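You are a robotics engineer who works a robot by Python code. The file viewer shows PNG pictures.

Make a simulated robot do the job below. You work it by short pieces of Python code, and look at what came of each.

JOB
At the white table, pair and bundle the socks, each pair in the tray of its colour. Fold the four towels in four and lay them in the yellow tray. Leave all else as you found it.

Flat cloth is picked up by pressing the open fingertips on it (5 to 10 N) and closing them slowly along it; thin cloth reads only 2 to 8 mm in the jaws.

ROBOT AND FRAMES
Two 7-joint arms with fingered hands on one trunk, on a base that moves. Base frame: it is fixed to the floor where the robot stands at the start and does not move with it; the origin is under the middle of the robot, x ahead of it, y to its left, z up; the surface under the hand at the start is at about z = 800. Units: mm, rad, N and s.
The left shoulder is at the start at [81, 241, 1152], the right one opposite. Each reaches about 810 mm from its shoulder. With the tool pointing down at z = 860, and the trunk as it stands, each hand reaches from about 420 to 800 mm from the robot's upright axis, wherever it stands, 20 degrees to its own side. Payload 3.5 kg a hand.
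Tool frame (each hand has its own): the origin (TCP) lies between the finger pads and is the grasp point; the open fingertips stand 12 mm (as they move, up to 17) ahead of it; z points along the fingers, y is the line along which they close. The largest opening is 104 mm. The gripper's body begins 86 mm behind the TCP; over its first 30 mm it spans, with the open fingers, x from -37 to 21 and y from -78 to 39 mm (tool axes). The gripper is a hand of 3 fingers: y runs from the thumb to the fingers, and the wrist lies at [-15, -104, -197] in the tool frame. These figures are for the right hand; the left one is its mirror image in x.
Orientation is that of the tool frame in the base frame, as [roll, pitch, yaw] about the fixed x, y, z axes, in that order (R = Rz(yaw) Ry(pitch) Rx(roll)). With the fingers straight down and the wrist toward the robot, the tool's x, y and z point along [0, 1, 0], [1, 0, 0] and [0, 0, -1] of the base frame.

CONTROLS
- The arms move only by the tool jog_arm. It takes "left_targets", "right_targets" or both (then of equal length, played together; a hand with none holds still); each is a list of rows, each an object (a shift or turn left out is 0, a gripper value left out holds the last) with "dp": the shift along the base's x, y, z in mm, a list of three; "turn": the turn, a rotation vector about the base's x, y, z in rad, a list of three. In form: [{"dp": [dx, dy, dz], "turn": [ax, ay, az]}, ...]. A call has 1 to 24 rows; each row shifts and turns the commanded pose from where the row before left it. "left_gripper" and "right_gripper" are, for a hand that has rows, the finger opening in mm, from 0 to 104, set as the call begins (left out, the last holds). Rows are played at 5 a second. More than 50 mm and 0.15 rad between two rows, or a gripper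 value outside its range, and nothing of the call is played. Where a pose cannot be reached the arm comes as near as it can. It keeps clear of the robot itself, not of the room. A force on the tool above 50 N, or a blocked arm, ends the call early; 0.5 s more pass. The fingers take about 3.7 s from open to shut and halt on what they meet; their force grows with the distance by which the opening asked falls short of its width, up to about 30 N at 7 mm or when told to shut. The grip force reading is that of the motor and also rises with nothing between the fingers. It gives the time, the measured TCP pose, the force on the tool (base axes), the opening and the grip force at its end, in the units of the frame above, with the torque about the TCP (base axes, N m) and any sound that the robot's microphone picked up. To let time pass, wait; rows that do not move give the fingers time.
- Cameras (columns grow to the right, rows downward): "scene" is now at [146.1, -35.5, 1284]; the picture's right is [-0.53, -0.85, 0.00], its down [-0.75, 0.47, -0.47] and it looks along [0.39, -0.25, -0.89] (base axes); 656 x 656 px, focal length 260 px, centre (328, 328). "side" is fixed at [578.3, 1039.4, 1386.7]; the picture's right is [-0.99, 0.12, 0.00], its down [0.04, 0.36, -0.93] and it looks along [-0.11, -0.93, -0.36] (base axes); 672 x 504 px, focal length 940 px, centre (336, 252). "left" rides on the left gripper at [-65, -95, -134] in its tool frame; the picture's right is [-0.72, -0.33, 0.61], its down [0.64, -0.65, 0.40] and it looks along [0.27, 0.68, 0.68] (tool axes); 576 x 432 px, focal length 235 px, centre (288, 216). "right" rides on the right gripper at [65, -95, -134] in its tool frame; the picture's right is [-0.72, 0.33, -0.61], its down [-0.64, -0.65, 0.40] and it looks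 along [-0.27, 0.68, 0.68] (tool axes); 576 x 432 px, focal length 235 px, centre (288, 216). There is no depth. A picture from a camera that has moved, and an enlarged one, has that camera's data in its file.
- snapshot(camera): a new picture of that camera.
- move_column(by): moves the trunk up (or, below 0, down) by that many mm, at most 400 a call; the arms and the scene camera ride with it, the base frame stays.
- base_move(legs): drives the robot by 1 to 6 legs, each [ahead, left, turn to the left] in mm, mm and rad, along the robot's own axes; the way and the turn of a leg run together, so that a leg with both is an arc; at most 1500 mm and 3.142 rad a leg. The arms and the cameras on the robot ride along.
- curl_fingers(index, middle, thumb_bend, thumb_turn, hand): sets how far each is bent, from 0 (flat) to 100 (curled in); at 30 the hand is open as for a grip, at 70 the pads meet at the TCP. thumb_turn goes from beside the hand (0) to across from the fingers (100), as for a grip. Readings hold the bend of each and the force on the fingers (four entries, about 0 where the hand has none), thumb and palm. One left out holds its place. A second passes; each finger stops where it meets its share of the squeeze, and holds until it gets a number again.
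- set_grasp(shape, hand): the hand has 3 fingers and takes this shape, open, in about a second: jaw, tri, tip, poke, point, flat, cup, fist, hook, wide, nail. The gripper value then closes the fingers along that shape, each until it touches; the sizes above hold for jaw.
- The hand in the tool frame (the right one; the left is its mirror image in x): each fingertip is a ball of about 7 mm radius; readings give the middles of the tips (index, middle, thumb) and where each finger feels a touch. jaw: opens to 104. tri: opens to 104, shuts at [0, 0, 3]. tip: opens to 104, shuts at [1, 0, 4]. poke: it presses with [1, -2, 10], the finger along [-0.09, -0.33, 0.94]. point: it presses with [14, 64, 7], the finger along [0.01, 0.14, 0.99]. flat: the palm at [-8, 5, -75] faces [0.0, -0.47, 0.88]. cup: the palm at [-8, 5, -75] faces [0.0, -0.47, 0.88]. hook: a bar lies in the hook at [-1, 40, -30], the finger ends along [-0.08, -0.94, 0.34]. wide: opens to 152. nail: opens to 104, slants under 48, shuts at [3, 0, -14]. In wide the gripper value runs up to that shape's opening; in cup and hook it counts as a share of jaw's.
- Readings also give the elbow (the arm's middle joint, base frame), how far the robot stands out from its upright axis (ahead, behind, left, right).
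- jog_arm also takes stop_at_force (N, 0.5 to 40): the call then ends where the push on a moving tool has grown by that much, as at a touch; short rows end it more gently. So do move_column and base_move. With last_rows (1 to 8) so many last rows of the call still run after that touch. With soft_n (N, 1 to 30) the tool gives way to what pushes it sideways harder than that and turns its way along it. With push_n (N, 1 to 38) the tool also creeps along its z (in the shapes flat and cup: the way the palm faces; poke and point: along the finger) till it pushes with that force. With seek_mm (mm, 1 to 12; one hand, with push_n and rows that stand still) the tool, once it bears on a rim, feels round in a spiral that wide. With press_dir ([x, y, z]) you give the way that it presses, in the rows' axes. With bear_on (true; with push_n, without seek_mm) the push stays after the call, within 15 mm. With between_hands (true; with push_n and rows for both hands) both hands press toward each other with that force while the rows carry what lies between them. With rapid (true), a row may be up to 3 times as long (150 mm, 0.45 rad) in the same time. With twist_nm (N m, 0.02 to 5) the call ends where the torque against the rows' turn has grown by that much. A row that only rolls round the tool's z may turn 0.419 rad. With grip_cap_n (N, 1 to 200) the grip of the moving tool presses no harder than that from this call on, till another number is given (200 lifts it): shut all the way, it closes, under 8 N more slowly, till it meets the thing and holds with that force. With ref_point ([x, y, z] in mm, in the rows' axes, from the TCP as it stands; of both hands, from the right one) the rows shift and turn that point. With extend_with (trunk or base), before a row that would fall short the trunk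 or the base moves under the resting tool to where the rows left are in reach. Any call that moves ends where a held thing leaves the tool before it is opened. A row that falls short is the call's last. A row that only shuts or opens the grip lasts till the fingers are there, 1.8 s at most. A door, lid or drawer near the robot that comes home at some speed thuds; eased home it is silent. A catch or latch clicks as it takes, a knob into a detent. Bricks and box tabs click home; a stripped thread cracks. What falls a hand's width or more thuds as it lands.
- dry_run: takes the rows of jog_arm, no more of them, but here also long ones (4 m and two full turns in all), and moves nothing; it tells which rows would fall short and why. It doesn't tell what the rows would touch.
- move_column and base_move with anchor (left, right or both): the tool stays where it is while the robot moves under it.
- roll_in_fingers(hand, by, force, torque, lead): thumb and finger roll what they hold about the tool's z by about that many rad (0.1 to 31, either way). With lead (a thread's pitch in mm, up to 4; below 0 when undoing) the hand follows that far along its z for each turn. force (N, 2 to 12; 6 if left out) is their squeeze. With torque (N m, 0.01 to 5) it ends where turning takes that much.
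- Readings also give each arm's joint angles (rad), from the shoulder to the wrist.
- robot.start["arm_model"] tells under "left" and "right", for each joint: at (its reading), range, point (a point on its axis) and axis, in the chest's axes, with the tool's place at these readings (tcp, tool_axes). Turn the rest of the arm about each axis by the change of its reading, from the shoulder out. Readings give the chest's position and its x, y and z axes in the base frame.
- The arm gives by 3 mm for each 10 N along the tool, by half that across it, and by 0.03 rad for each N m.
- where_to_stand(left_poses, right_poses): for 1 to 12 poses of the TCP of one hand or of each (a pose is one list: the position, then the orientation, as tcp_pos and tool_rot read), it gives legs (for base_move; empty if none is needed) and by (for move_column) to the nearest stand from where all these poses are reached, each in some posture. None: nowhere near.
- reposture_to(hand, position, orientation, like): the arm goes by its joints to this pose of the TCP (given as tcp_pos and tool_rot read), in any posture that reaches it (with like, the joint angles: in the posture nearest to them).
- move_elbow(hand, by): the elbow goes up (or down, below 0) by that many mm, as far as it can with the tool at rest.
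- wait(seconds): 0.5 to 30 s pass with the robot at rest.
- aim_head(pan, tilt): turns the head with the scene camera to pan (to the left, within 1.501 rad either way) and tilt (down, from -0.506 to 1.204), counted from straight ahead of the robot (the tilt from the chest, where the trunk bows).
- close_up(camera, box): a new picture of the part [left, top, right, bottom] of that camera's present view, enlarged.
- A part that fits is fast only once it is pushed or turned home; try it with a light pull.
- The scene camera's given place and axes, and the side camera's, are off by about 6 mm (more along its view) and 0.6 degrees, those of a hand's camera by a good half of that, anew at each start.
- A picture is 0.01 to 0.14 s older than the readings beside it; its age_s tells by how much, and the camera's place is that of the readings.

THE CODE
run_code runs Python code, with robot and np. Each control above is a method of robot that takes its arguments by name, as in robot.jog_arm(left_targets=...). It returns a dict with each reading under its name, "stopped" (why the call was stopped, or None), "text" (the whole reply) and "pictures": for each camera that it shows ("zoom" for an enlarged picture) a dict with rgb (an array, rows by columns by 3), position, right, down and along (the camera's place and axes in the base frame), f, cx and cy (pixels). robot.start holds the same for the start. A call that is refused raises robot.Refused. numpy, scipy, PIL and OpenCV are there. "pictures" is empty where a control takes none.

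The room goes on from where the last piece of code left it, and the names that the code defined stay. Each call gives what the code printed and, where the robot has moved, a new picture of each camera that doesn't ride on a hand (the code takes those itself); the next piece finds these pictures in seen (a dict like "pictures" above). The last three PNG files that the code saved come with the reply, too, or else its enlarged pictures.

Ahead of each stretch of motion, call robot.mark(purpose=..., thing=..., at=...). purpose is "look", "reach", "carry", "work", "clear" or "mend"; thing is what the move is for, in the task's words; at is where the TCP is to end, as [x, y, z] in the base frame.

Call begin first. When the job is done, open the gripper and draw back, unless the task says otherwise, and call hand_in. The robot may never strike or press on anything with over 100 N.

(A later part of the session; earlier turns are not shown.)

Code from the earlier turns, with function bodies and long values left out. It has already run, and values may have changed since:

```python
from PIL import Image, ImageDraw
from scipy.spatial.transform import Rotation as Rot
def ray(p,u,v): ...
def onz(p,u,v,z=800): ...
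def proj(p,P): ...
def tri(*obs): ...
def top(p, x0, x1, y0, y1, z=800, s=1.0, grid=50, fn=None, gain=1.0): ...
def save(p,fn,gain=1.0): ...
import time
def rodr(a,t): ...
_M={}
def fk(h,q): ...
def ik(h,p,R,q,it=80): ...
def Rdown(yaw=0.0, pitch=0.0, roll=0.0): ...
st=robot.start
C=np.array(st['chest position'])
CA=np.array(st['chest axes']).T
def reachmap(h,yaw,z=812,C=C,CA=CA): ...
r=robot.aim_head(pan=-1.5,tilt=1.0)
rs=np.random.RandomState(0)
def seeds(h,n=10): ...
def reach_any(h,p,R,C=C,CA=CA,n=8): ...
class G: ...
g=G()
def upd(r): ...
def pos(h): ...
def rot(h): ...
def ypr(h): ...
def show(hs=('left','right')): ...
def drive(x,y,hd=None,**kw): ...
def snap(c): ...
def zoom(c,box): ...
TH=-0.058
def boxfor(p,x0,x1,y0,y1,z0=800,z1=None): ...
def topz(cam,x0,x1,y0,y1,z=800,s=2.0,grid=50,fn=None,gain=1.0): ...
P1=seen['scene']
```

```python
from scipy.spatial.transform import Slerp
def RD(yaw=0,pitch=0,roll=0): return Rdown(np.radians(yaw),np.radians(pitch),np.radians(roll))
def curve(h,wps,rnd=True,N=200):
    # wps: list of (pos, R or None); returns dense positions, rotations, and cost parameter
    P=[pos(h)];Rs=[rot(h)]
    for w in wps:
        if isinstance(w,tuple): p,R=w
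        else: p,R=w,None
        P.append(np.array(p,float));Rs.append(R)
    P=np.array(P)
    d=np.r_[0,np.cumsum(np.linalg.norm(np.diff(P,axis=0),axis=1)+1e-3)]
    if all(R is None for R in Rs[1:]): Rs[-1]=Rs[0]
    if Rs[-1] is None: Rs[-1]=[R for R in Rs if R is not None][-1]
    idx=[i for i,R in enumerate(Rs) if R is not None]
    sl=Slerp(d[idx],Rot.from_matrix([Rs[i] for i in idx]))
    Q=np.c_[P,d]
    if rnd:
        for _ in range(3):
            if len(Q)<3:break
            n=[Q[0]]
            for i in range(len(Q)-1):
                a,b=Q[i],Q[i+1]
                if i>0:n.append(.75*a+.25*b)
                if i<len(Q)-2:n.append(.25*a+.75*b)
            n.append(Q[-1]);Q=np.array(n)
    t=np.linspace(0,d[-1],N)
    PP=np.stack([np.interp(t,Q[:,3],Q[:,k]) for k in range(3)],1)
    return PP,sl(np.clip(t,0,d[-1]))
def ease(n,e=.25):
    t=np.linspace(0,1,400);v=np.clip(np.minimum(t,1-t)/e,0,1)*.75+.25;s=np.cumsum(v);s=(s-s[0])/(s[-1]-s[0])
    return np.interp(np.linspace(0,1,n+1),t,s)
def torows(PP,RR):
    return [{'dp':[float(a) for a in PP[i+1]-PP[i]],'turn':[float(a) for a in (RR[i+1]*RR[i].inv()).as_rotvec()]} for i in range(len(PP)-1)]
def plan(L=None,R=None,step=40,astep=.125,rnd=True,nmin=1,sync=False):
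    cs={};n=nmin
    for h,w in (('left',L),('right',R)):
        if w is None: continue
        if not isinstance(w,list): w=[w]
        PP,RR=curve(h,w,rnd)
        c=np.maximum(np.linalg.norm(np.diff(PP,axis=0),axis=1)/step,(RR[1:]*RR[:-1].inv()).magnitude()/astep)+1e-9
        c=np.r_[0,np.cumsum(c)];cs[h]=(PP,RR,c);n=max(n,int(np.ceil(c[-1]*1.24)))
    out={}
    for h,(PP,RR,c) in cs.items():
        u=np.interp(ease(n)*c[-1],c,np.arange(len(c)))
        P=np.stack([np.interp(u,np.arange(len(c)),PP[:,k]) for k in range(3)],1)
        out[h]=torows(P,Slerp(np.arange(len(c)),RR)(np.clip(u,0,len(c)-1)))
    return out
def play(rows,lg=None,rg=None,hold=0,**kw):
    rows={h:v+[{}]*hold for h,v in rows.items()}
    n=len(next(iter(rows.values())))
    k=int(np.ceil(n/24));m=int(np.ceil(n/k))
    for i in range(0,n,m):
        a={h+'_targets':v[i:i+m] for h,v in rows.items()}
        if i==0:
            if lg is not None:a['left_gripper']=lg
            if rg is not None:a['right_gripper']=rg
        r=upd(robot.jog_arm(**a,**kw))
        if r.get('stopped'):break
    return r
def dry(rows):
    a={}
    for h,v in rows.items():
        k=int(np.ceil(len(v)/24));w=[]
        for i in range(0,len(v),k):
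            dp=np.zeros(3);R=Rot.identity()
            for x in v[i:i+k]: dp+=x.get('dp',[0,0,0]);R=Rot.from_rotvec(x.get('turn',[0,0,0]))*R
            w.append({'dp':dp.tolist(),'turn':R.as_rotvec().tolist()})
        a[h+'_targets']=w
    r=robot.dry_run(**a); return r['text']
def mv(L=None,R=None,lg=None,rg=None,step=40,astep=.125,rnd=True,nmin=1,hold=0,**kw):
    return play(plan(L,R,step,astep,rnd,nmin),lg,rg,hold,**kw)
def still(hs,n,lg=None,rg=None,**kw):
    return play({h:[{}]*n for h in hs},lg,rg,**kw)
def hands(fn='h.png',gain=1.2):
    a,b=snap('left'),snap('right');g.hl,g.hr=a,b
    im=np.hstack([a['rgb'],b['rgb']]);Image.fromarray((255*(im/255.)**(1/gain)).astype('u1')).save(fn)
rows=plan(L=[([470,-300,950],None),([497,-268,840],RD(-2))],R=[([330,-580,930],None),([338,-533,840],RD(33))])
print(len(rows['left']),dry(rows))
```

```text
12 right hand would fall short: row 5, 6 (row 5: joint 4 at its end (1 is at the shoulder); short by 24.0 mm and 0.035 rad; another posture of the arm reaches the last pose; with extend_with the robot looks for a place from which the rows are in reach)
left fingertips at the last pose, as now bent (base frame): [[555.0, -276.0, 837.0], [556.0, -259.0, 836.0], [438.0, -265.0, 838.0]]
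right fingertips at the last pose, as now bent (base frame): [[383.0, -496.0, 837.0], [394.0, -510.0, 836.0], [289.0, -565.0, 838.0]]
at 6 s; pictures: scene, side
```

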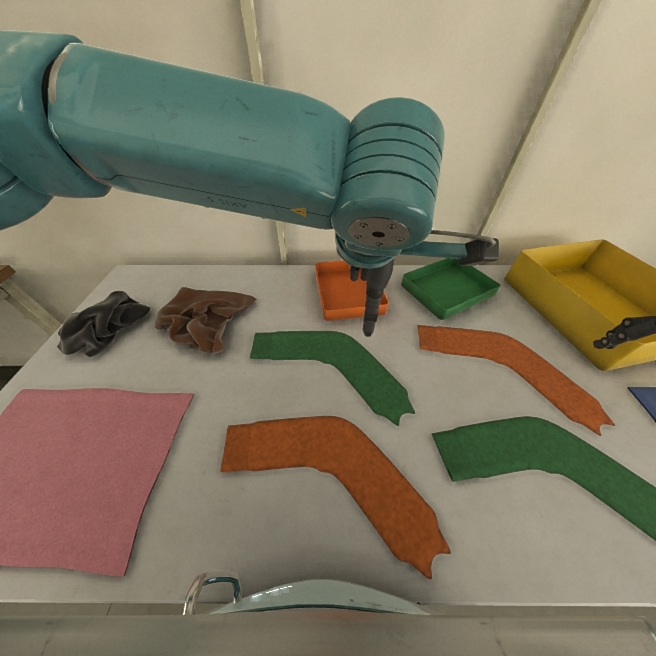

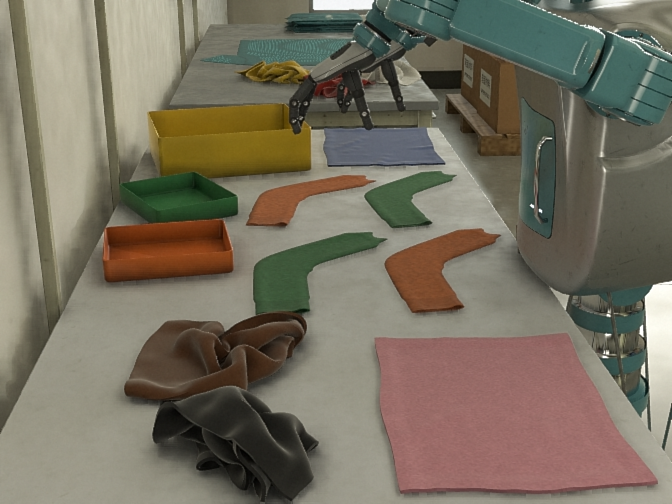

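```python
rows=plan(L=[([480,-310,940],None),([497,-268,840],RD(-2))],R=[([360,-660,895],None),([338,-533,840],RD(33))])
t=dry(rows);print(t)
if 'short' not in t:
    robot.mark(purpose='reach',thing='far green sock (cuff and toe)',at=[497,-268,815])
    play(rows,lg=52,rg=46);show();print(g.r['left_fingertips'],g.r['right_fingertips']);hands()
```

```text
every row is in reach
left fingertips at the last pose, as now bent (base frame): [[555.0, -276.0, 837.0], [556.0, -259.0, 836.0], [438.0, -265.0, 838.0]]
right fingertips at the last pose, as now bent (base frame): [[383.0, -496.0, 837.0], [394.0, -510.0, 836.0], [289.0, -565.0, 838.0]]
left [ 497.  -267.7  840. ] ypr [-2.3 -0.3  0. ] w 51.8 gf 0.0 F [0.1, -0.1, 0.1] q [ 1.8   0.61 -2.03  1.84 -2.36  1.06 -1.54] el [300.0, -12.0, 1154.0]
right [ 337.5 -532.2  839.6] ypr [32.9 -0.2  0.1] w 46.0 gf 0.0 F [0.1, 0.0, 0.0] q [-1.1   2.42  0.75  2.32  0.48 -0.74  1.51] el [221.0, -825.0, 1201.0]
base [-67.7, -379.5, -0.06] chest [-6.1, -384.4, 1155.6] t 9.1
[[-5.9, 33.1, 4.1], [11.1, 33.1, 4.7], [0.1, -34.2, 3.8]] [[5.8, 30.0, 4.0], [-11.4, 29.8, 4.0], [-0.4, -29.7, 2.4]]
at 9 s; pictures: scene, side, h.png
```

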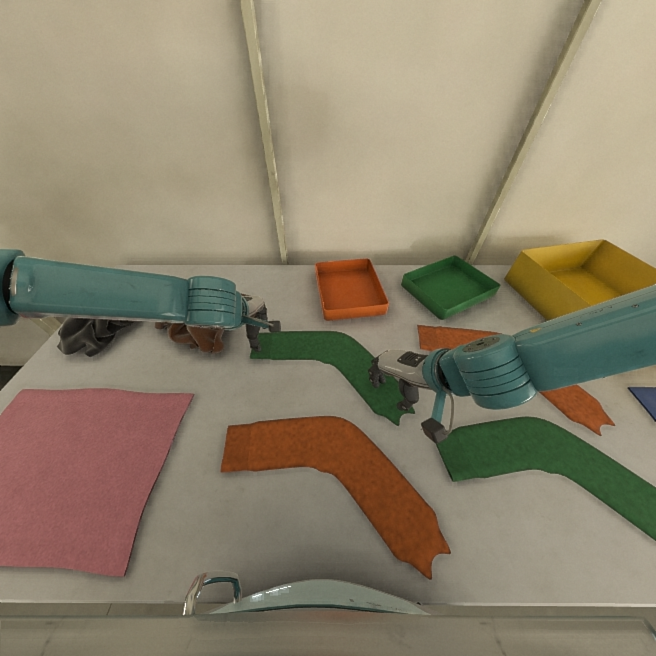

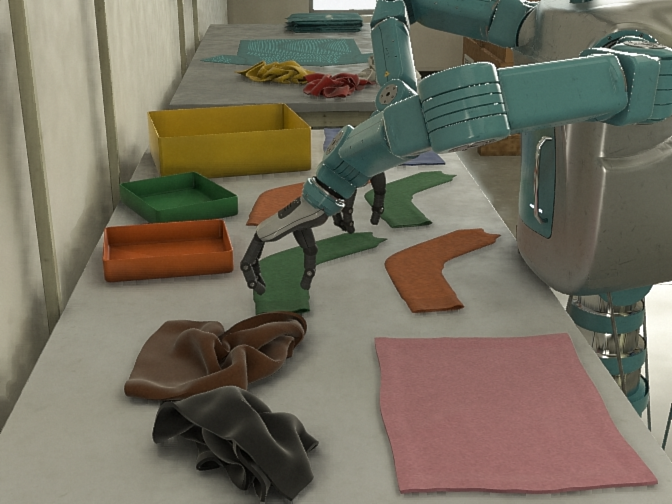

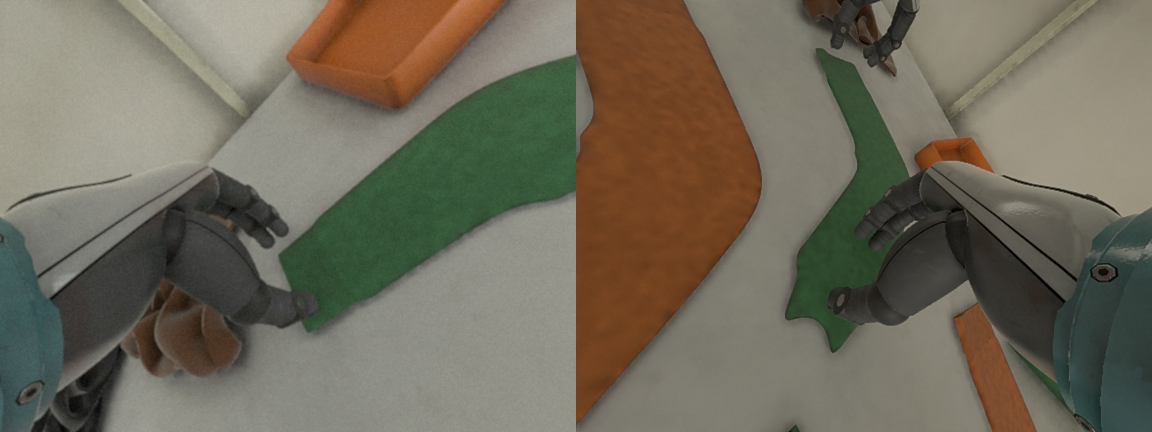

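```python
a=top(g.hl,400,600,-400,-180,z=804,s=2.5);b=top(g.hr,250,450,-640,-420,z=804,s=2.5)
Image.fromarray(np.hstack([a,b])).save('a.png')
mv(L=[497,-268,824],R=[338,-533,824],step=12)
r=still(['left','right'],5,push_n=7)
show();print(r['text'][:300]);hands()
```

```text
Traceback (most recent call last):
  File "code11", line 4, in <module>
    mv(L=[497,-268,824],R=[338,-533,824],step=12)
    ~~^^^^^^^^^^^^^^^^^^^^^^^^^^^^^^^^^^^^^^^^^^^
  File "code9", line 72, in mv
    return play(plan(L,R,step,astep,rnd,nmin),lg,rg,hold,**kw)
                ~~~~^^^^^^^^^^^^^^^^^^^^^^^^^
  File "code9", line 40, in plan
    PP,RR=curve(h,w,rnd)
          ~~~~~^^^^^^^^^
  File "code9", line 11, in curve
    P=np.array(P)
ValueError: setting an array element with a sequence. The requested array has an inhomogeneous shape after 1 dimensions. The detected shape was (4,) + inhomogeneous part.
at 9 s; pictures: a.png
```

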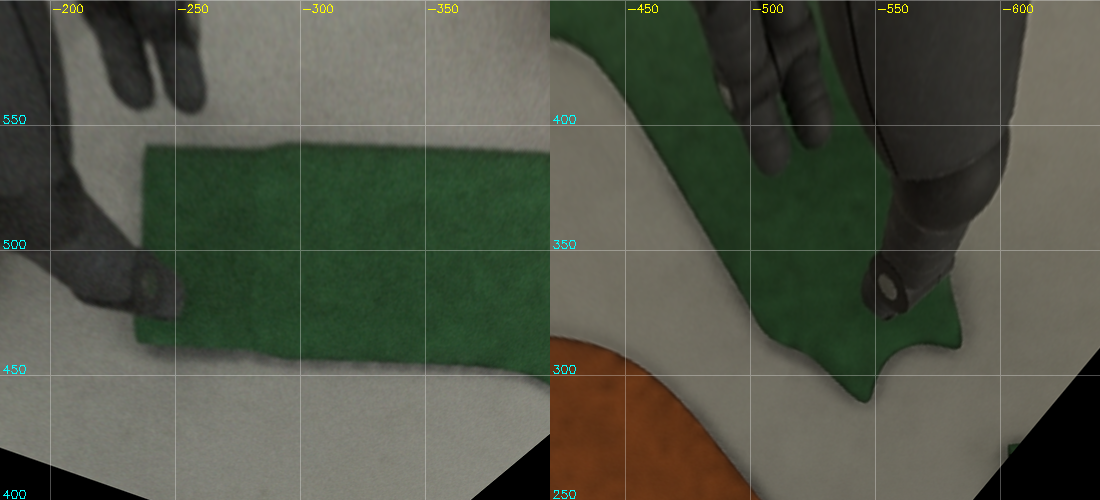

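```python
_plan=plan
def plan(L=None,R=None,*a,**k):
    f=lambda w: w if w is None else ([w] if (isinstance(w,(tuple,np.ndarray)) or np.isscalar(w[0])) else w)
    return _plan(f(L),f(R),*a,**k)
mv(L=[502,-270,824],R=[340,-536,824],step=12)
r=still(['left','right'],5,push_n=7)
show();print(r['text'][:300]);hands()
```

```text
left [ 502.1 -270.5  812. ] ypr [-2.3  0.   0. ] w 51.8 gf 0.1 F [0.0, 0.6, 5.3] q [ 1.73  0.57 -2.04  1.78 -2.42  1.02 -1.52] el [304.0, -20.0, 1136.0]
right [ 340.2 -536.3  813.4] ypr [33.   0.2  0. ] w 46.2 gf 0.1 F [-0.4, 0.0, 3.4] q [-1.18  2.43  0.72  2.26  0.37 -0.72  1.56] el [226.0, -823.0, 1184.0]
base [-67.7, -379.5, -0.06] chest [-6.9, -384.5, 1155.7] t 11.7
clock: 11.7
left_tcp_pos: [502.1, -270.5, 812.0]
left_tool_rot: [-3.142, 0.0, 1.531]
left_ft_force: [0.0, 0.6, 5.3]
left_mean force: [0.01, 0.14, 2.02]
left_moment: [0.01, 0.06, 0.0]
left_gripper_width: 51.8
left_grasp_force: 0.1
left_shape: jaw
left_bend: [50.0, 50.0, 50.0, 100.0]
left_finger force
at 12 s; pictures: scene, side, h.png
```

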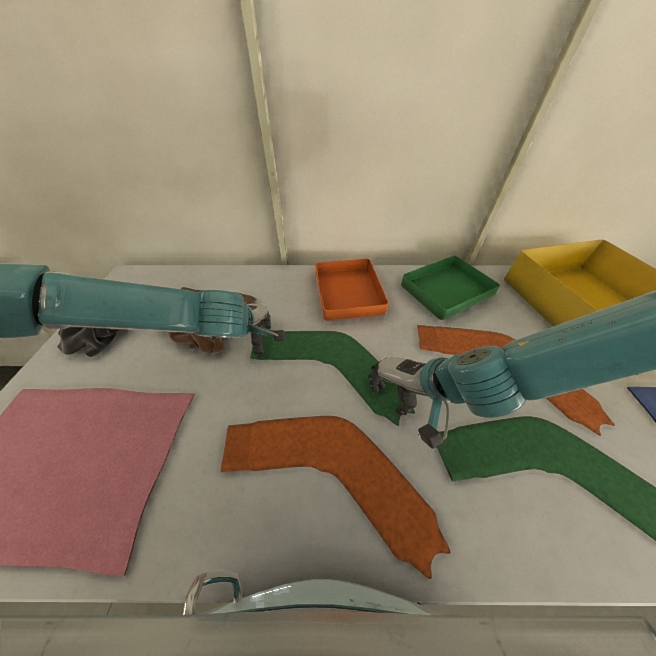

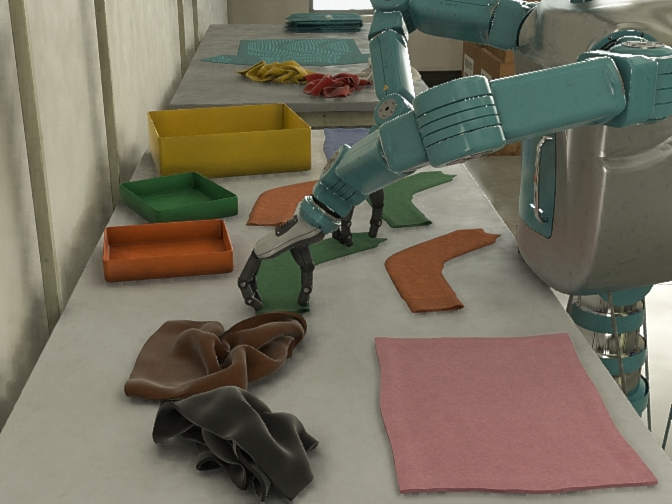

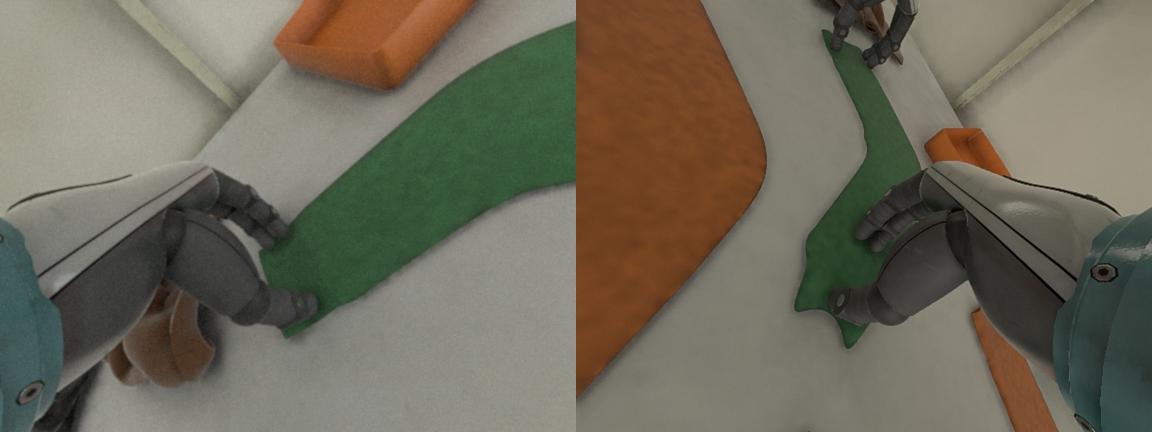

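```python
r=still(['left','right'],2,push_n=7);show()
r=still(['left','right'],10,lg=0,rg=0,push_n=7)
show();print(r['text'])
def hz(h,box=None,gain=1.25):
    box=box or ([190,190,390,340] if h=='left' else [186,190,386,340])
    p=zoom(h,box); return p
def handz(fn='h.png',gain=1.25,box=None):
    a=zoom('left',box or [150,160,430,370]);b=zoom('right',[576-box[2],box[1],576-box[0],box[3]] if box else [146,160,426,370]);g.zl,g.zr=a,b
    im=np.hstack([a['rgb'],b['rgb']]);Image.fromarray((255*(im/255.)**(1/gain)).astype('u1')).save(fn)
handz()
```

```text
left [ 502.5 -270.5  811.9] ypr [-2.2  0.   0. ] w 51.8 gf 0.0 F [-0.5, 0.6, 7.6] q [ 1.73  0.57 -2.04  1.77 -2.42  1.02 -1.52] el [304.0, -21.0, 1135.0]
right [ 340.  -536.3  813.3] ypr [32.9  0.4  0. ] w 46.0 gf 0.1 F [-0.1, -0.4, 5.5] q [-1.18  2.43  0.72  2.26  0.36 -0.72  1.57] el [226.0, -823.0, 1184.0]
base [-67.7, -379.5, -0.06] chest [-7.3, -384.5, 1155.7] t 12.6
left [ 501.9 -270.6  812.5] ypr [-2.3 -0.1 -0.1] w 0.0 gf 30.3 F [-0.8, -0.7, 6.8] q [ 1.73  0.58 -2.04  1.78 -2.42  1.02 -1.52] el [304.0, -20.0, 1136.0]
right [ 339.9 -535.5  813.1] ypr [33.   0.2  0. ] w 0.0 gf 30.1 F [0.6, 1.5, 7.2] q [-1.17  2.44  0.71  2.26  0.35 -0.71  1.58] el [228.0, -820.0, 1186.0]
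base [-67.7, -379.5, -0.06] chest [-7.3, -384.5, 1155.7] t 17.2
clock: 17.2
left_tcp_pos: [501.9, -270.6, 812.5]
left_tool_rot: [-3.14, 0.002, 1.531]
left_ft_force: [-0.8, -0.7, 6.8]
left_mean force: [-0.84, -0.73, 6.64]
left_moment: [0.03, 0.11, 0.04]
left_gripper_width: 0.0
left_grasp_force: 30.3
left_shape: jaw
left_bend: [70.0, 71.0, 70.0, 100.0]
left_finger forces: [0.0, 0.1, 0.0, 0.1, 0.0, 0.0]
left_fingertips: [[-6.0, 3.0, 4.3], [8.7, 2.3, 3.6], [-0.4, -10.6, 3.8]]
left_joint angles: [1.73, 0.576, -2.035, 1.775, -2.417, 1.021, -1.522]
left_elbow: [304.0, -20.0, 1136.0]
right_tcp_pos: [339.9, -535.5, 813.1]
right_tool_rot: [3.138, 0.0, 2.147]
right_ft_force: [0.6, 1.5, 7.2]
right_mean force: [-0.06, 1.71, 6.69]
right_moment: [-0.14, 0.03, 0.0]
right_gripper_width: 0.0
right_grasp_force: 30.1
right_shape: jaw
right_bend: [72.0, 72.0, 72.0, 100.0]
right_finger forces: [0.0, 0.1, 0.0, 0.0, 0.0, 0.1]
right_fingertips: [[5.8, -2.3, 1.8], [-12.4, -1.4, 3.7], [-3.4, -3.3, 2.1]]
right_joint angles: [-1.169, 2.443, 0.71, 2.262, 0.354, -0.714, 1.58]
right_elbow: [228.0, -820.0, 1186.0]
left joints allow a turn about the tool's z of: [0.698, -2.094]
right joints allow a turn about the tool's z of: [0.175, -0.524]
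trunk travel left (down, up): [-249.0, 505.0]
robot x, y, heading: [-67.7, -379.5, -0.06]
stands out: [610.0, 240.0, 460.0, 500.0]
chest position: [-7.3, -384.5, 1155.7]
chest axes: [[0.9834, -0.0624, -0.1704], [0.0633, 0.998, 0.0], [0.1701, -0.0108, 0.9854]]
head pan, tilt: [0.0, 0.848]
at 17 s; pictures: scene, side, h.png
```

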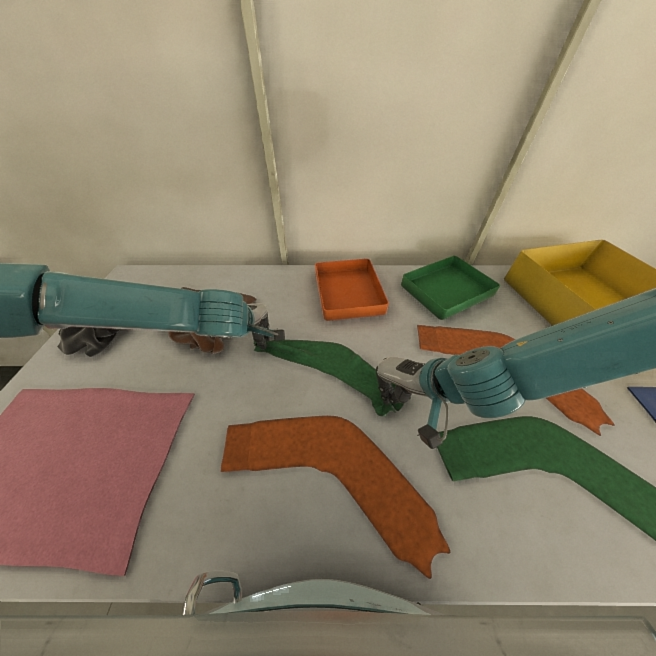

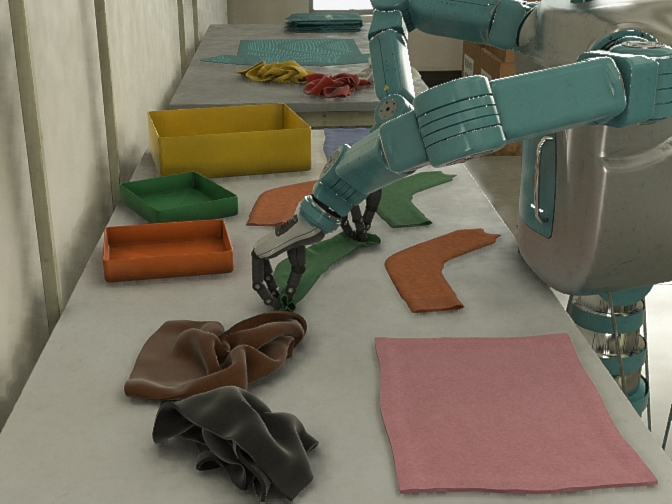

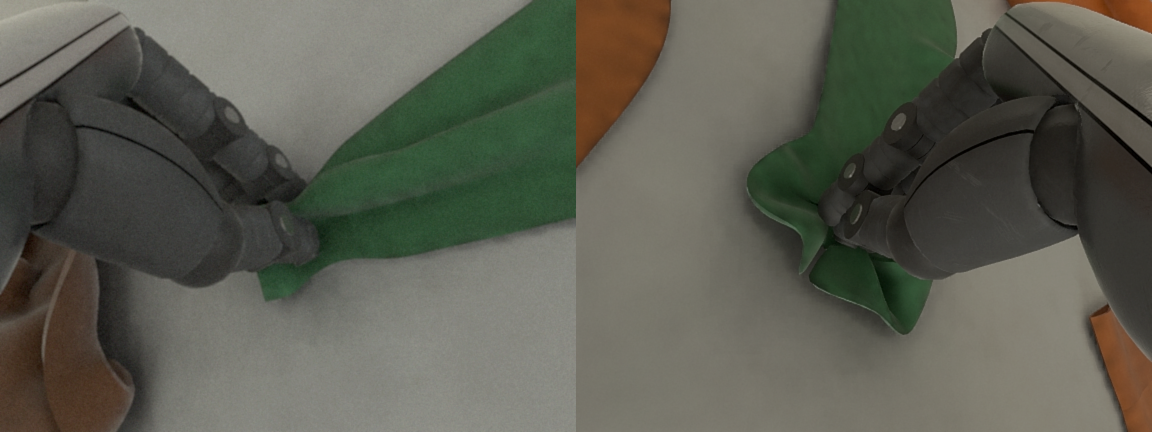

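```python
robot.mark(purpose='carry',thing='green sock, onto its mate',at=[226,-638,830])
rows=plan(L=[510,-272,925],R=[365,-550,925],step=25)
print(dry(rows)[:200])
play(rows);show();handz(box=[100,100,500,400])
```

```text
every row is in reach
left fingertips at the last pose, as now bent (base frame): [[513.0, -277.0, 917.0], [513.0, -262.0, 917.0], [499.0, -271.0, 917.0]]
right fingertips at the last pose, as now ben
left [ 509.4 -271.6  921.1] ypr [-2.2 -0.2  0. ] w 0.0 gf 29.8 F [-0.1, 0.2, -0.6] q [ 1.95  0.62 -1.95  1.86 -2.14  1.13 -1.68] el [295.0, -8.0, 1195.0]
right [ 365.8 -551.3  923. ] ypr [32.9  0.   0.1] w 0.0 gf 3.3 F [0.0, 0.4, -0.4] q [-0.72  2.42  0.63  2.3   0.89 -0.54  1.29] el [185.0, -824.0, 1284.0]
base [-67.7, -379.5, -0.06] chest [-6.2, -384.6, 1155.4] t 19.1
at 19 s; pictures: scene, side, h.png
```

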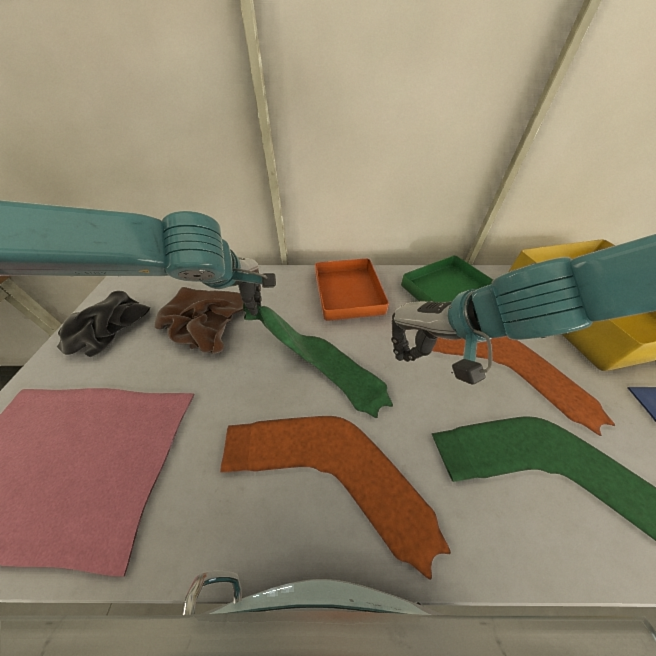

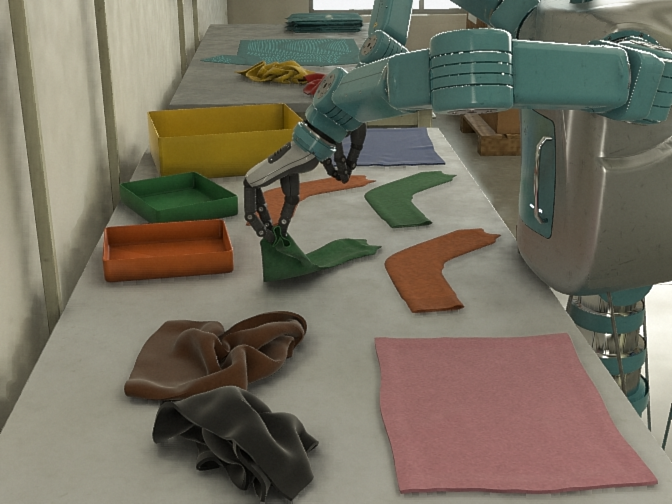

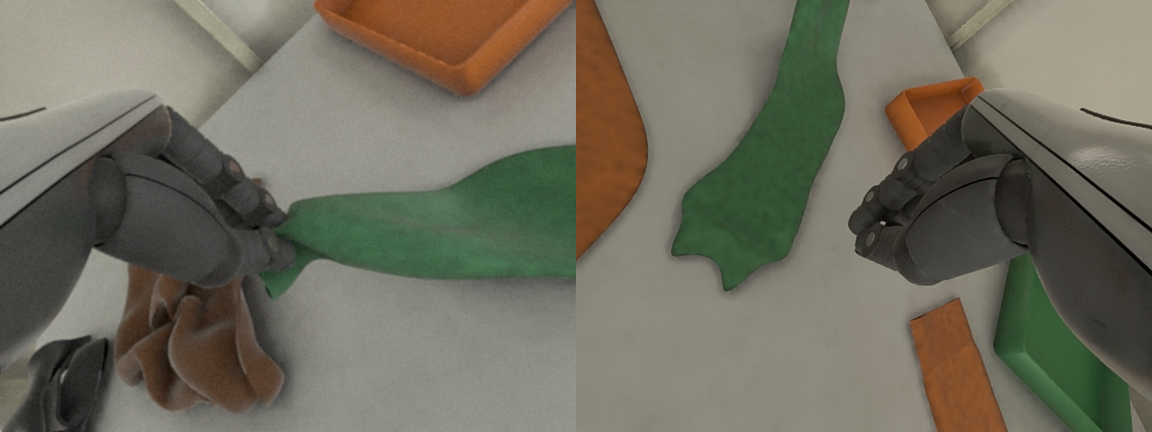

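```python
def fing(hs=('left','right')):
    for h in hs:
        t=np.array(g.r[h+'_fingertips']);print(h,'gap %.1f'%(t[:2,1].mean()-t[2,1]),t.tolist(),'bend',g.r[h+'_bend'],'ff',g.r[h+'_finger forces'],'gf',g.r[h+'_grasp_force'],'w',g.r[h+'_gripper_width'])
fing()
q=topz('scene',250,580,-600,-230,z=804,s=2,fn='a.png',gain=1.15)
top(snap('right'),250,580,-600,-230,z=804,s=2,fn='b.png',gain=1.3)
save(zoom('side',[240,200,400,320]),'c.png',1.2)
```

```text
left gap 13.2 [[-6.0, 3.0, 4.3], [8.7, 2.3, 3.6], [-0.4, -10.6, 3.8]] bend [70.0, 71.0, 70.0, 100.0] ff [0.1, 0.0, 0.1, 0.0, 0.0, 0.0] gf 29.8 w 0.0
right gap 8.2 [[6.5, 4.4, 3.7], [-11.2, 3.7, 4.0], [-0.9, -4.1, 0.8]] bend [70.0, 71.0, 71.0, 100.0] ff [0.0, 0.0, 0.0, 0.0, 0.1, 0.0] gf 3.3 w 0.0
at 19 s; pictures: a.png, b.png, c.png
```

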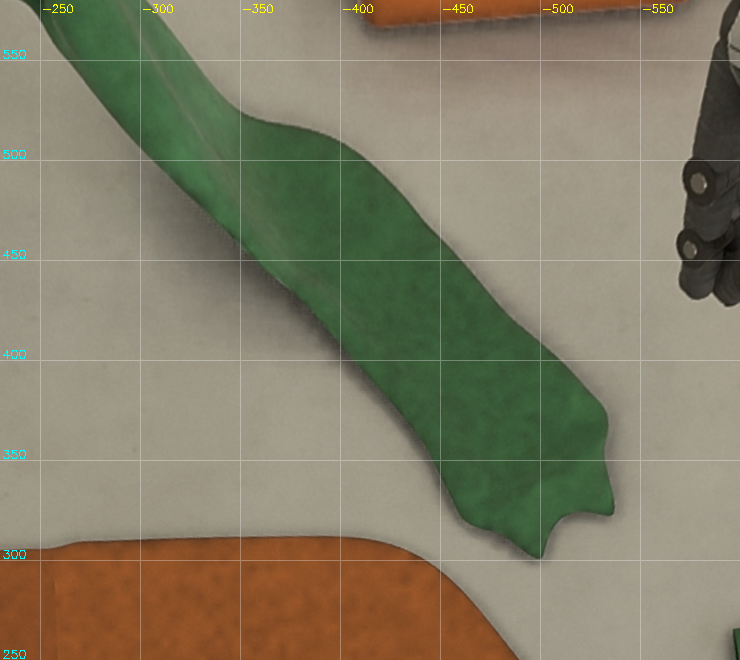

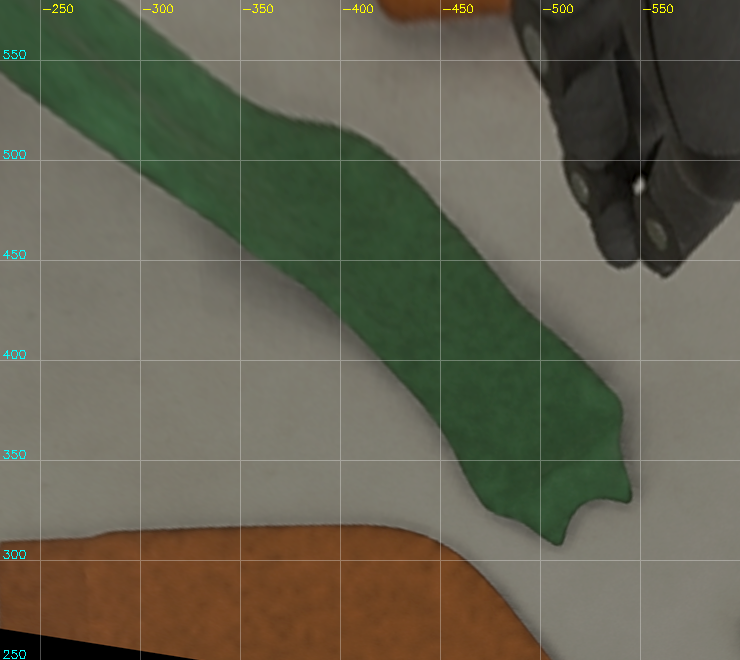

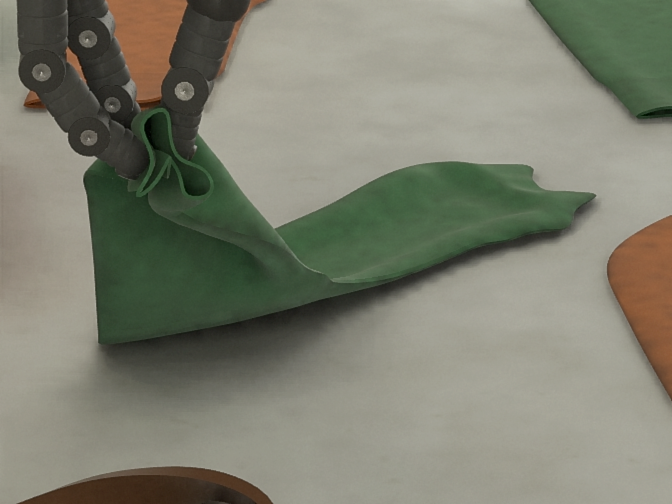

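```python
robot.mark(purpose='mend',thing='toe of the green sock',at=[358,-494,813])
rows=plan(R=[([362,-505,860],None),([358,-494,819],RD(38))],step=25)
print(dry(rows)[:200])
play(rows,rg=46)
r=still(['right'],5,push_n=7);show(['right'])
r=still(['right'],5,rg=16,push_n=7,grip_cap_n=7);show(['right']);fing(['right'])
save(zoom('right',[186,190,386,340]),'a.png',1.3)
save(zoom('side',[300,180,420,270]),'b.png',1.3)
```

```text
right hand would fall short: row 6 (row 6: joint 1, 2 at its end (1 is at the shoulder); short by 8.0 mm and 0.0 rad; another posture of the arm reaches the last pose; with extend_with the robot looks
right [ 358.3 -497.6  824.7] ypr [37.7  0.2  0. ] w 46.9 gf 0.1 F [0.2, 0.0, 0.8] q [-1.17  2.55  0.8   2.18  0.49 -0.67  1.48] el [247.0, -793.0, 1191.0]
base [-67.7, -379.5, -0.06] chest [-6.3, -384.6, 1155.4] t 21.3
right [ 358.2 -498.8  823. ] ypr [37.7  0.2  0. ] w 14.7 gf 0.1 F [0.4, 0.7, 0.5] q [-1.18  2.54  0.8   2.18  0.49 -0.67  1.48] el [247.0, -794.0, 1190.0]
base [-67.7, -379.5, -0.06] chest [-6.3, -384.5, 1155.4] t 23.6
right gap 30.4 [[5.5, 15.6, 4.3], [-10.1, 15.1, 4.4], [-0.4, -15.0, 3.9]] bend [64.0, 64.0, 65.0, 100.0] ff [0.0, 0.0, 0.0, 0.0, 0.0, 0.1] gf 0.1 w 14.7
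at 24 s; pictures: scene, side, a.png, b.png
```

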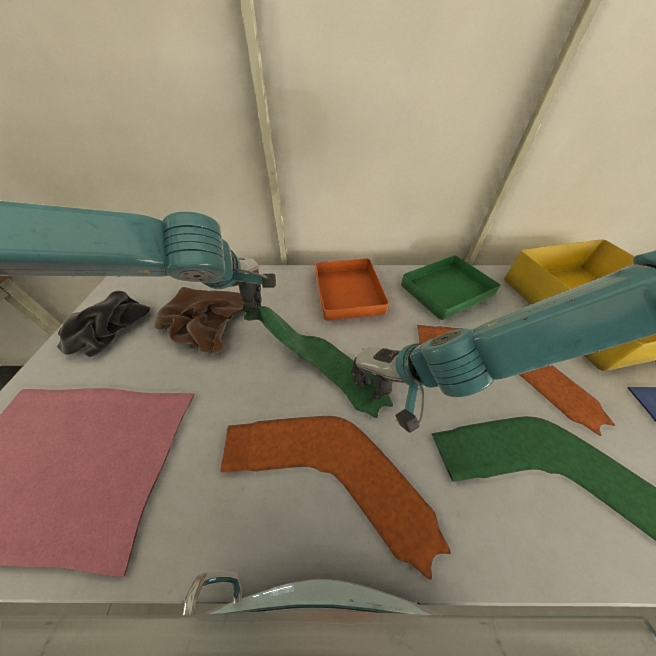

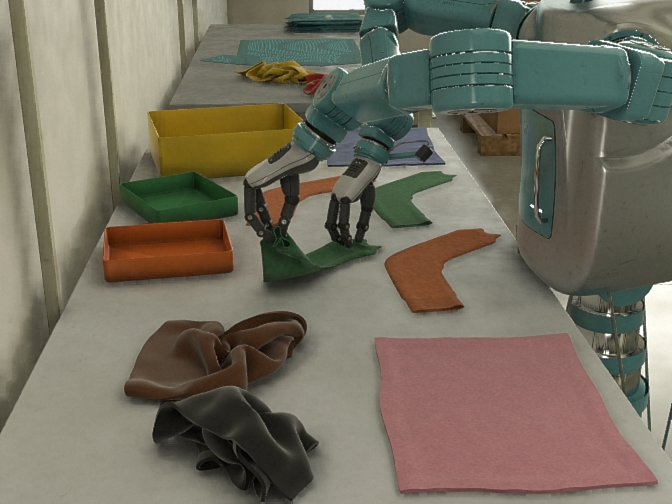

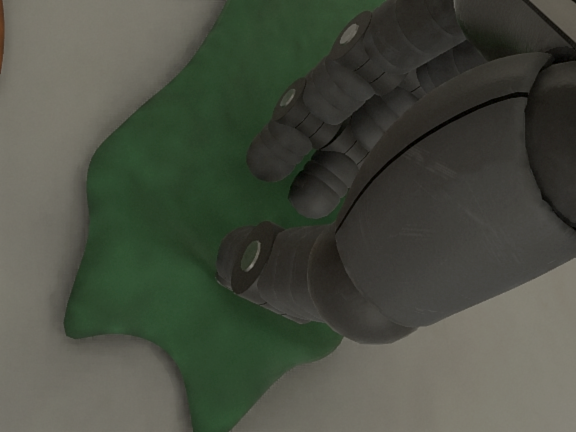

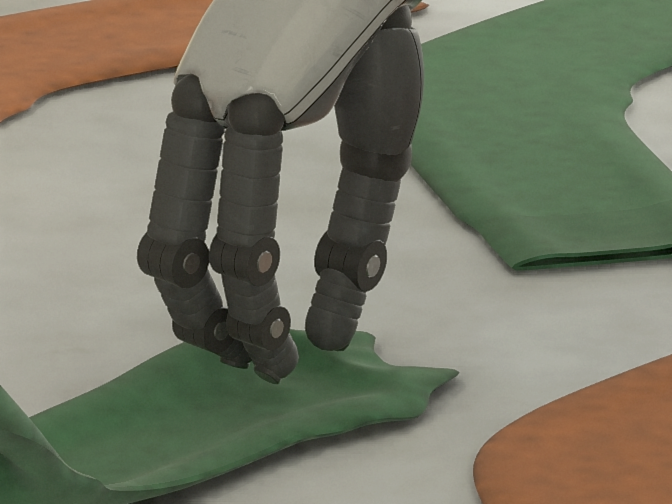

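```python
def chest(): return np.array(g.r['chest position']),np.array(g.r['chest axes']).T
def qs_all(h,p,R,C_,CA_,n=40):
    out=[];rng=_M[h][5]
    for k in range(n):
        q,e=ik(h,CA_.T@(np.array(p)-C_),CA_.T@R,rs.uniform(rng[:,0],rng[:,1]),50)
        if e<3e-3: out.append(q)
    return np.array(out)
def margin(q,h='left'):
    rng=_M[h][5];return np.minimum(q-rng[:,0],rng[:,1]-q).min(-1)
t0=time.time()
for p in ([420,80,812],[520,120,812],[480,0,812],[480,200,1000]):
  for yaw in (-90,-40,0,45):
    Q=qs_all('left',p,RD(yaw),C,CA,30); s=''
    for sh in (0,1):
        for wr in (0,1):
            if len(Q)==0: continue
            m=((Q[:,2]>-.6)==sh)&((abs(Q[:,4])<1.57)==wr)
            if m.any():
                q=Q[m][margin(Q[m]).argmax()]; s+=' | s%dw%d %.2f %s'%(sh,wr,margin(q),np.round(q,1).tolist())
    print(p,yaw,s)
print(time.time()-t0)
```

```text
[420, 80, 812] -90  | s0w0 0.62 [1.5, 0.7, -1.7, 1.9, 1.6, -0.7, -0.5] | s0w1 0.62 [1.2, 0.7, -1.4, 1.9, 1.5, -0.9, -0.6] | s1w0 0.24 [0.5, 0.2, -0.4, 1.9, -2.2, 1.8, 2.3] | s1w1 0.45 [0.6, 0.4, -0.6, 1.9, 1.1, -1.6, -0.7]
[420, 80, 812] -40  | s0w0 0.30 [1.4, 0.8, -1.8, 2.2, -2.6, 1.0, -2.1] | s0w1 0.31 [0.9, 0.7, -1.2, 2.2, 0.6, -1.2, 0.6] | s1w0 0.02 [0.3, 0.1, -0.4, 2.2, -2.8, 1.6, 3.0] | s1w1 0.31 [0.4, 0.4, -0.6, 2.2, 0.4, -1.5, 0.1]
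[420, 80, 812] 0  | s0w0 0.29 [1.7, 0.4, -2.1, 2.2, -2.6, 1.4, -1.1] | s0w1 0.29 [1.3, 0.6, -1.7, 2.2, 0.4, -1.6, 1.7] | s1w0 0.02 [0.2, 0.0, -0.6, 2.2, 2.8, 1.7, -2.7] | s1w1 0.29 [0.2, -0.1, -0.5, 2.2, -0.4, -1.7, 0.4]
[420, 80, 812] 45  | s0w0 0.35 [1.9, 0.1, -2.2, 2.0, -2.0, 1.5, -0.3] | s0w1 0.28 [1.8, 0.1, -2.1, 2.0, 1.1, -1.7, 2.7] | s1w0 0.03 [0.2, -0.4, -0.5, 2.0, 2.2, 1.8, -2.2] | s1w1 0.09 [0.2, -0.3, -0.6, 2.0, -0.9, -1.9, 0.9]
[520, 120, 812] -90  | s0w0 0.96 [1.3, 0.6, -1.4, 1.4, 1.8, -1.0, -1.0] | s0w1 0.85 [1.4, 0.6, -1.5, 1.4, -1.3, 1.0, 2.2] | s1w0 0.16 [0.8, 0.0, -0.1, 1.4, -2.4, 1.9, 1.9] | s1w1 0.39 [0.8, 0.3, -0.5, 1.4, 1.1, -1.6, -1.0]
[520, 120, 812] -40  | s0w0 0.40 [1.8, 0.7, -2.2, 1.8, -2.3, 0.5, -2.2] | s0w1 0.67 [1.0, 0.7, -1.1, 1.8, 0.8, -1.1, 0.3] | s1w0 0.14 [0.5, 0.1, -0.2, 1.8, -2.7, 1.6, 2.8] | s1w1 0.04 [0.5, -0.4, 0.2, 1.8, 0.1, -1.7, -0.8]
[520, 120, 812] 0  | s0w0 0.40 [1.8, 0.5, -2.2, 1.9, -2.5, 1.1, -1.3] | s0w1 0.58 [1.2, 0.6, -1.4, 1.9, 0.5, -1.4, 1.3] | s1w1 0.05 [0.4, -0.4, -0.1, 1.9, -0.4, -1.5, -0.0]
[520, 120, 812] 45  | s0w0 0.24 [1.5, 0.4, -1.7, 1.7, -2.4, 1.8, -1.0] | s0w1 0.47 [1.8, 0.3, -2.1, 1.7, 1.0, -1.5, 2.4] | s1w0 0.04 [0.5, -0.4, -0.3, 1.7, 2.3, 1.7, -2.3] | s1w1 0.04 [0.5, -0.4, -0.3, 1.7, -0.8, -1.7, 0.8]
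[480, 0, 812] -90  | s0w0 0.55 [1.7, 0.4, -2.0, 1.5, 2.0, -0.6, -0.7] | s0w1 0.57 [0.9, 0.2, -0.8, 1.5, 1.1, -1.4, -0.7]
[480, 0, 812] -40  | s0w0 0.41 [1.8, 0.3, -2.2, 1.9, -2.4, 0.7, -1.8] | s0w1 0.65 [1.0, 0.4, -1.1, 1.9, 0.6, -1.3, 0.5] | s1w1 0.03 [0.4, -0.4, -0.3, 1.9, -0.0, -1.6, -0.5]
[480, 0, 812] 0  | s0w0 0.44 [1.7, 0.2, -2.0, 1.8, -2.4, 1.3, -1.2] | s0w1 0.52 [1.4, 0.3, -1.7, 1.8, 0.6, -1.5, 1.7] | s1w1 0.10 [0.4, -0.3, -0.5, 1.8, -0.5, -1.6, 0.4]
[480, 0, 812] 45  | s0w0 0.30 [1.7, -0.1, -2.1, 1.5, -2.0, 1.6, -0.6] | s0w1 0.28 [1.8, -0.1, -2.1, 1.5, 1.2, -1.6, 2.5]
[480, 200, 1000] -90  | s0w0 0.61 [1.5, 0.9, -1.1, 1.7, 2.0, -1.4, -0.8] | s0w1 0.78 [2.0, 1.0, -1.8, 1.7, -0.9, 1.1, 2.2] | s1w0 0.23 [1.1, 0.7, -0.5, 1.7, 1.6, -1.8, -0.7] | s1w1 0.07 [1.1, 0.5, -0.3, 1.7, 1.5, -1.9, -0.7]
[480, 200, 1000] -40  | s0w0 0.04 [2.6, 0.9, -2.5, 2.1, 1.7, -0.5, 0.3] | s0w1 0.39 [1.5, 1.1, -1.1, 2.1, 1.4, -1.2, 0.3] | s1w0 0.24 [-0.9, 2.1, 1.1, 2.1, -1.6, 0.8, -2.8] | s1w1 0.39 [1.1, 0.8, -0.5, 2.1, 1.2, -1.6, 0.2]
[480, 200, 1000] 0  | s0w0 0.25 [1.7, 1.0, -1.4, 2.3, -2.1, 1.5, -1.9] | s0w1 0.25 [2.2, 0.9, -1.9, 2.3, 1.2, -1.3, 1.4] | s1w0 0.07 [-0.4, 2.5, 0.6, 2.3, -1.9, 0.8, -1.5] | s1w1 0.10 [-0.4, 2.5, 0.6, 2.3, 1.2, -0.8, 1.6]
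[480, 200, 1000] 45  | s0w0 0.39 [2.4, 0.6, -2.2, 2.1, -1.7, 1.5, -0.9] | s0w1 0.39 [2.4, 0.6, -2.1, 2.1, 1.4, -1.6, 2.2] | s1w0 0.09 [-1.1, 2.5, 1.3, 2.1, -1.9, 1.8, -1.0] | s1w1 0.02 [-0.8, 2.5, 1.1, 2.1, 1.4, -1.6, 2.2]
4.482877254486084
at 24 s; pictures: none, as the robot has not moved
```

```python
def eul(R): return [float(a) for a in Rot.from_matrix(R).as_euler('xyz')]
def go(L=None,R=None,lg=None,rg=None,step=40,astep=.125,rnd=True,nmin=1,hold=0,**kw):
    rows=plan(L,R,step,astep,rnd,nmin); t=dry(rows)
    if 'short' in t: raise Exception(t)
    return play(rows,lg,rg,hold,**kw)
go(R=[375,-520,930],rg=46)
r=upd(robot.reposture_to(hand='right',position=[365,-505,900],orientation=eul(RD(38)),like=[1.1,0.7,-1.2,2.2,0.7,-1.2,0.5]))
show()
```

```text
left [ 509.7 -272.   921.1] ypr [-2.2 -0.2  0. ] w 0.0 gf 30.4 F [0.2, -0.4, 0.0] q [ 1.95  0.62 -1.95  1.86 -2.14  1.13 -1.68] el [295.0, -8.0, 1195.0]
right [ 364.7 -505.1  900.2] ypr [38.2 -0.2  0. ] w 44.2 gf 0.1 F [0.3, -0.1, 0.1] q [ 1.13  0.77 -1.08  2.25  0.89 -1.32  0.59] el [185.0, -830.0, 1027.0]
base [-67.7, -379.5, -0.06] chest [-6.0, -384.6, 1154.9] t 28.9
at 29 s; pictures: scene, side
```

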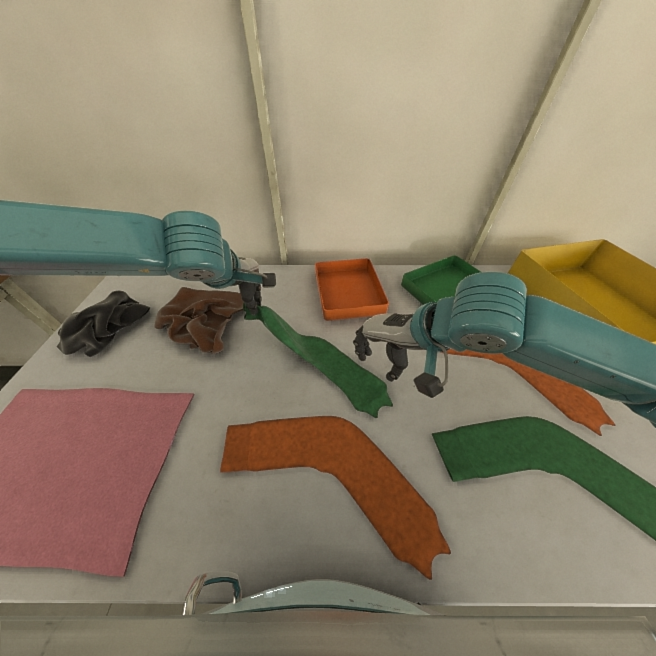

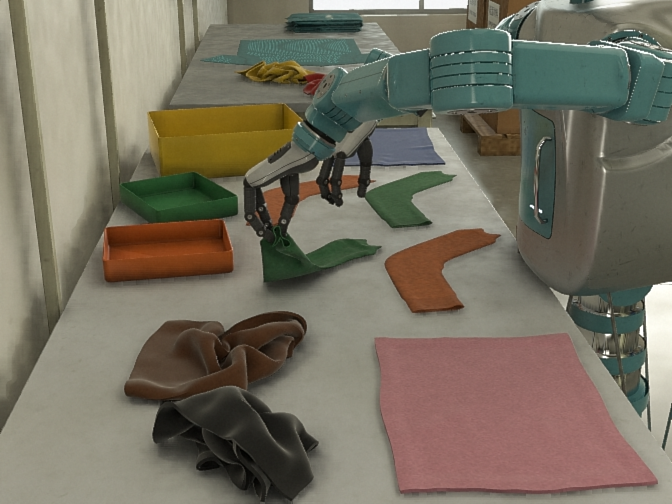

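```python
go(R=[358,-494,817],step=25)
r=still(['right'],5,push_n=7);show(['right'])
if g.r['right_ft_force'][2]>4:
    r=still(['right'],6,rg=14,push_n=7,grip_cap_n=7);show(['right']);fing(['right'])
save(zoom('right',[186,190,386,340]),'a.png',1.3)
save(zoom('side',[300,190,420,280]),'b.png',1.3)
```

```text
right [ 358.6 -493.3  813.3] ypr [38.2  0.2  0. ] w 45.5 gf 0.1 F [-0.5, -0.8, 7.0] q [ 0.94  0.74 -1.18  2.16  0.65 -1.16  0.58] el [162.0, -820.0, 986.0]
base [-67.7, -379.5, -0.06] chest [-6.5, -384.6, 1154.9] t 31.7
right [ 358.7 -492.3  812.8] ypr [38.3  0.3  0.1] w 10.3 gf 1.0 F [0.1, 1.1, 7.7] q [ 0.94  0.74 -1.18  2.15  0.65 -1.15  0.58] el [161.0, -820.0, 985.0]
base [-67.7, -379.5, -0.06] chest [-6.6, -384.4, 1154.9] t 34.3
right gap 19.5 [[5.6, 9.4, 3.1], [-10.9, 9.4, 2.5], [0.5, -10.1, 1.7]] bend [69.0, 68.0, 66.0, 100.0] ff [0.1, 0.1, 0.0, 0.0, 0.0, 0.0] gf 1.0 w 10.3
at 34 s; pictures: scene, side, a.png, b.png
```

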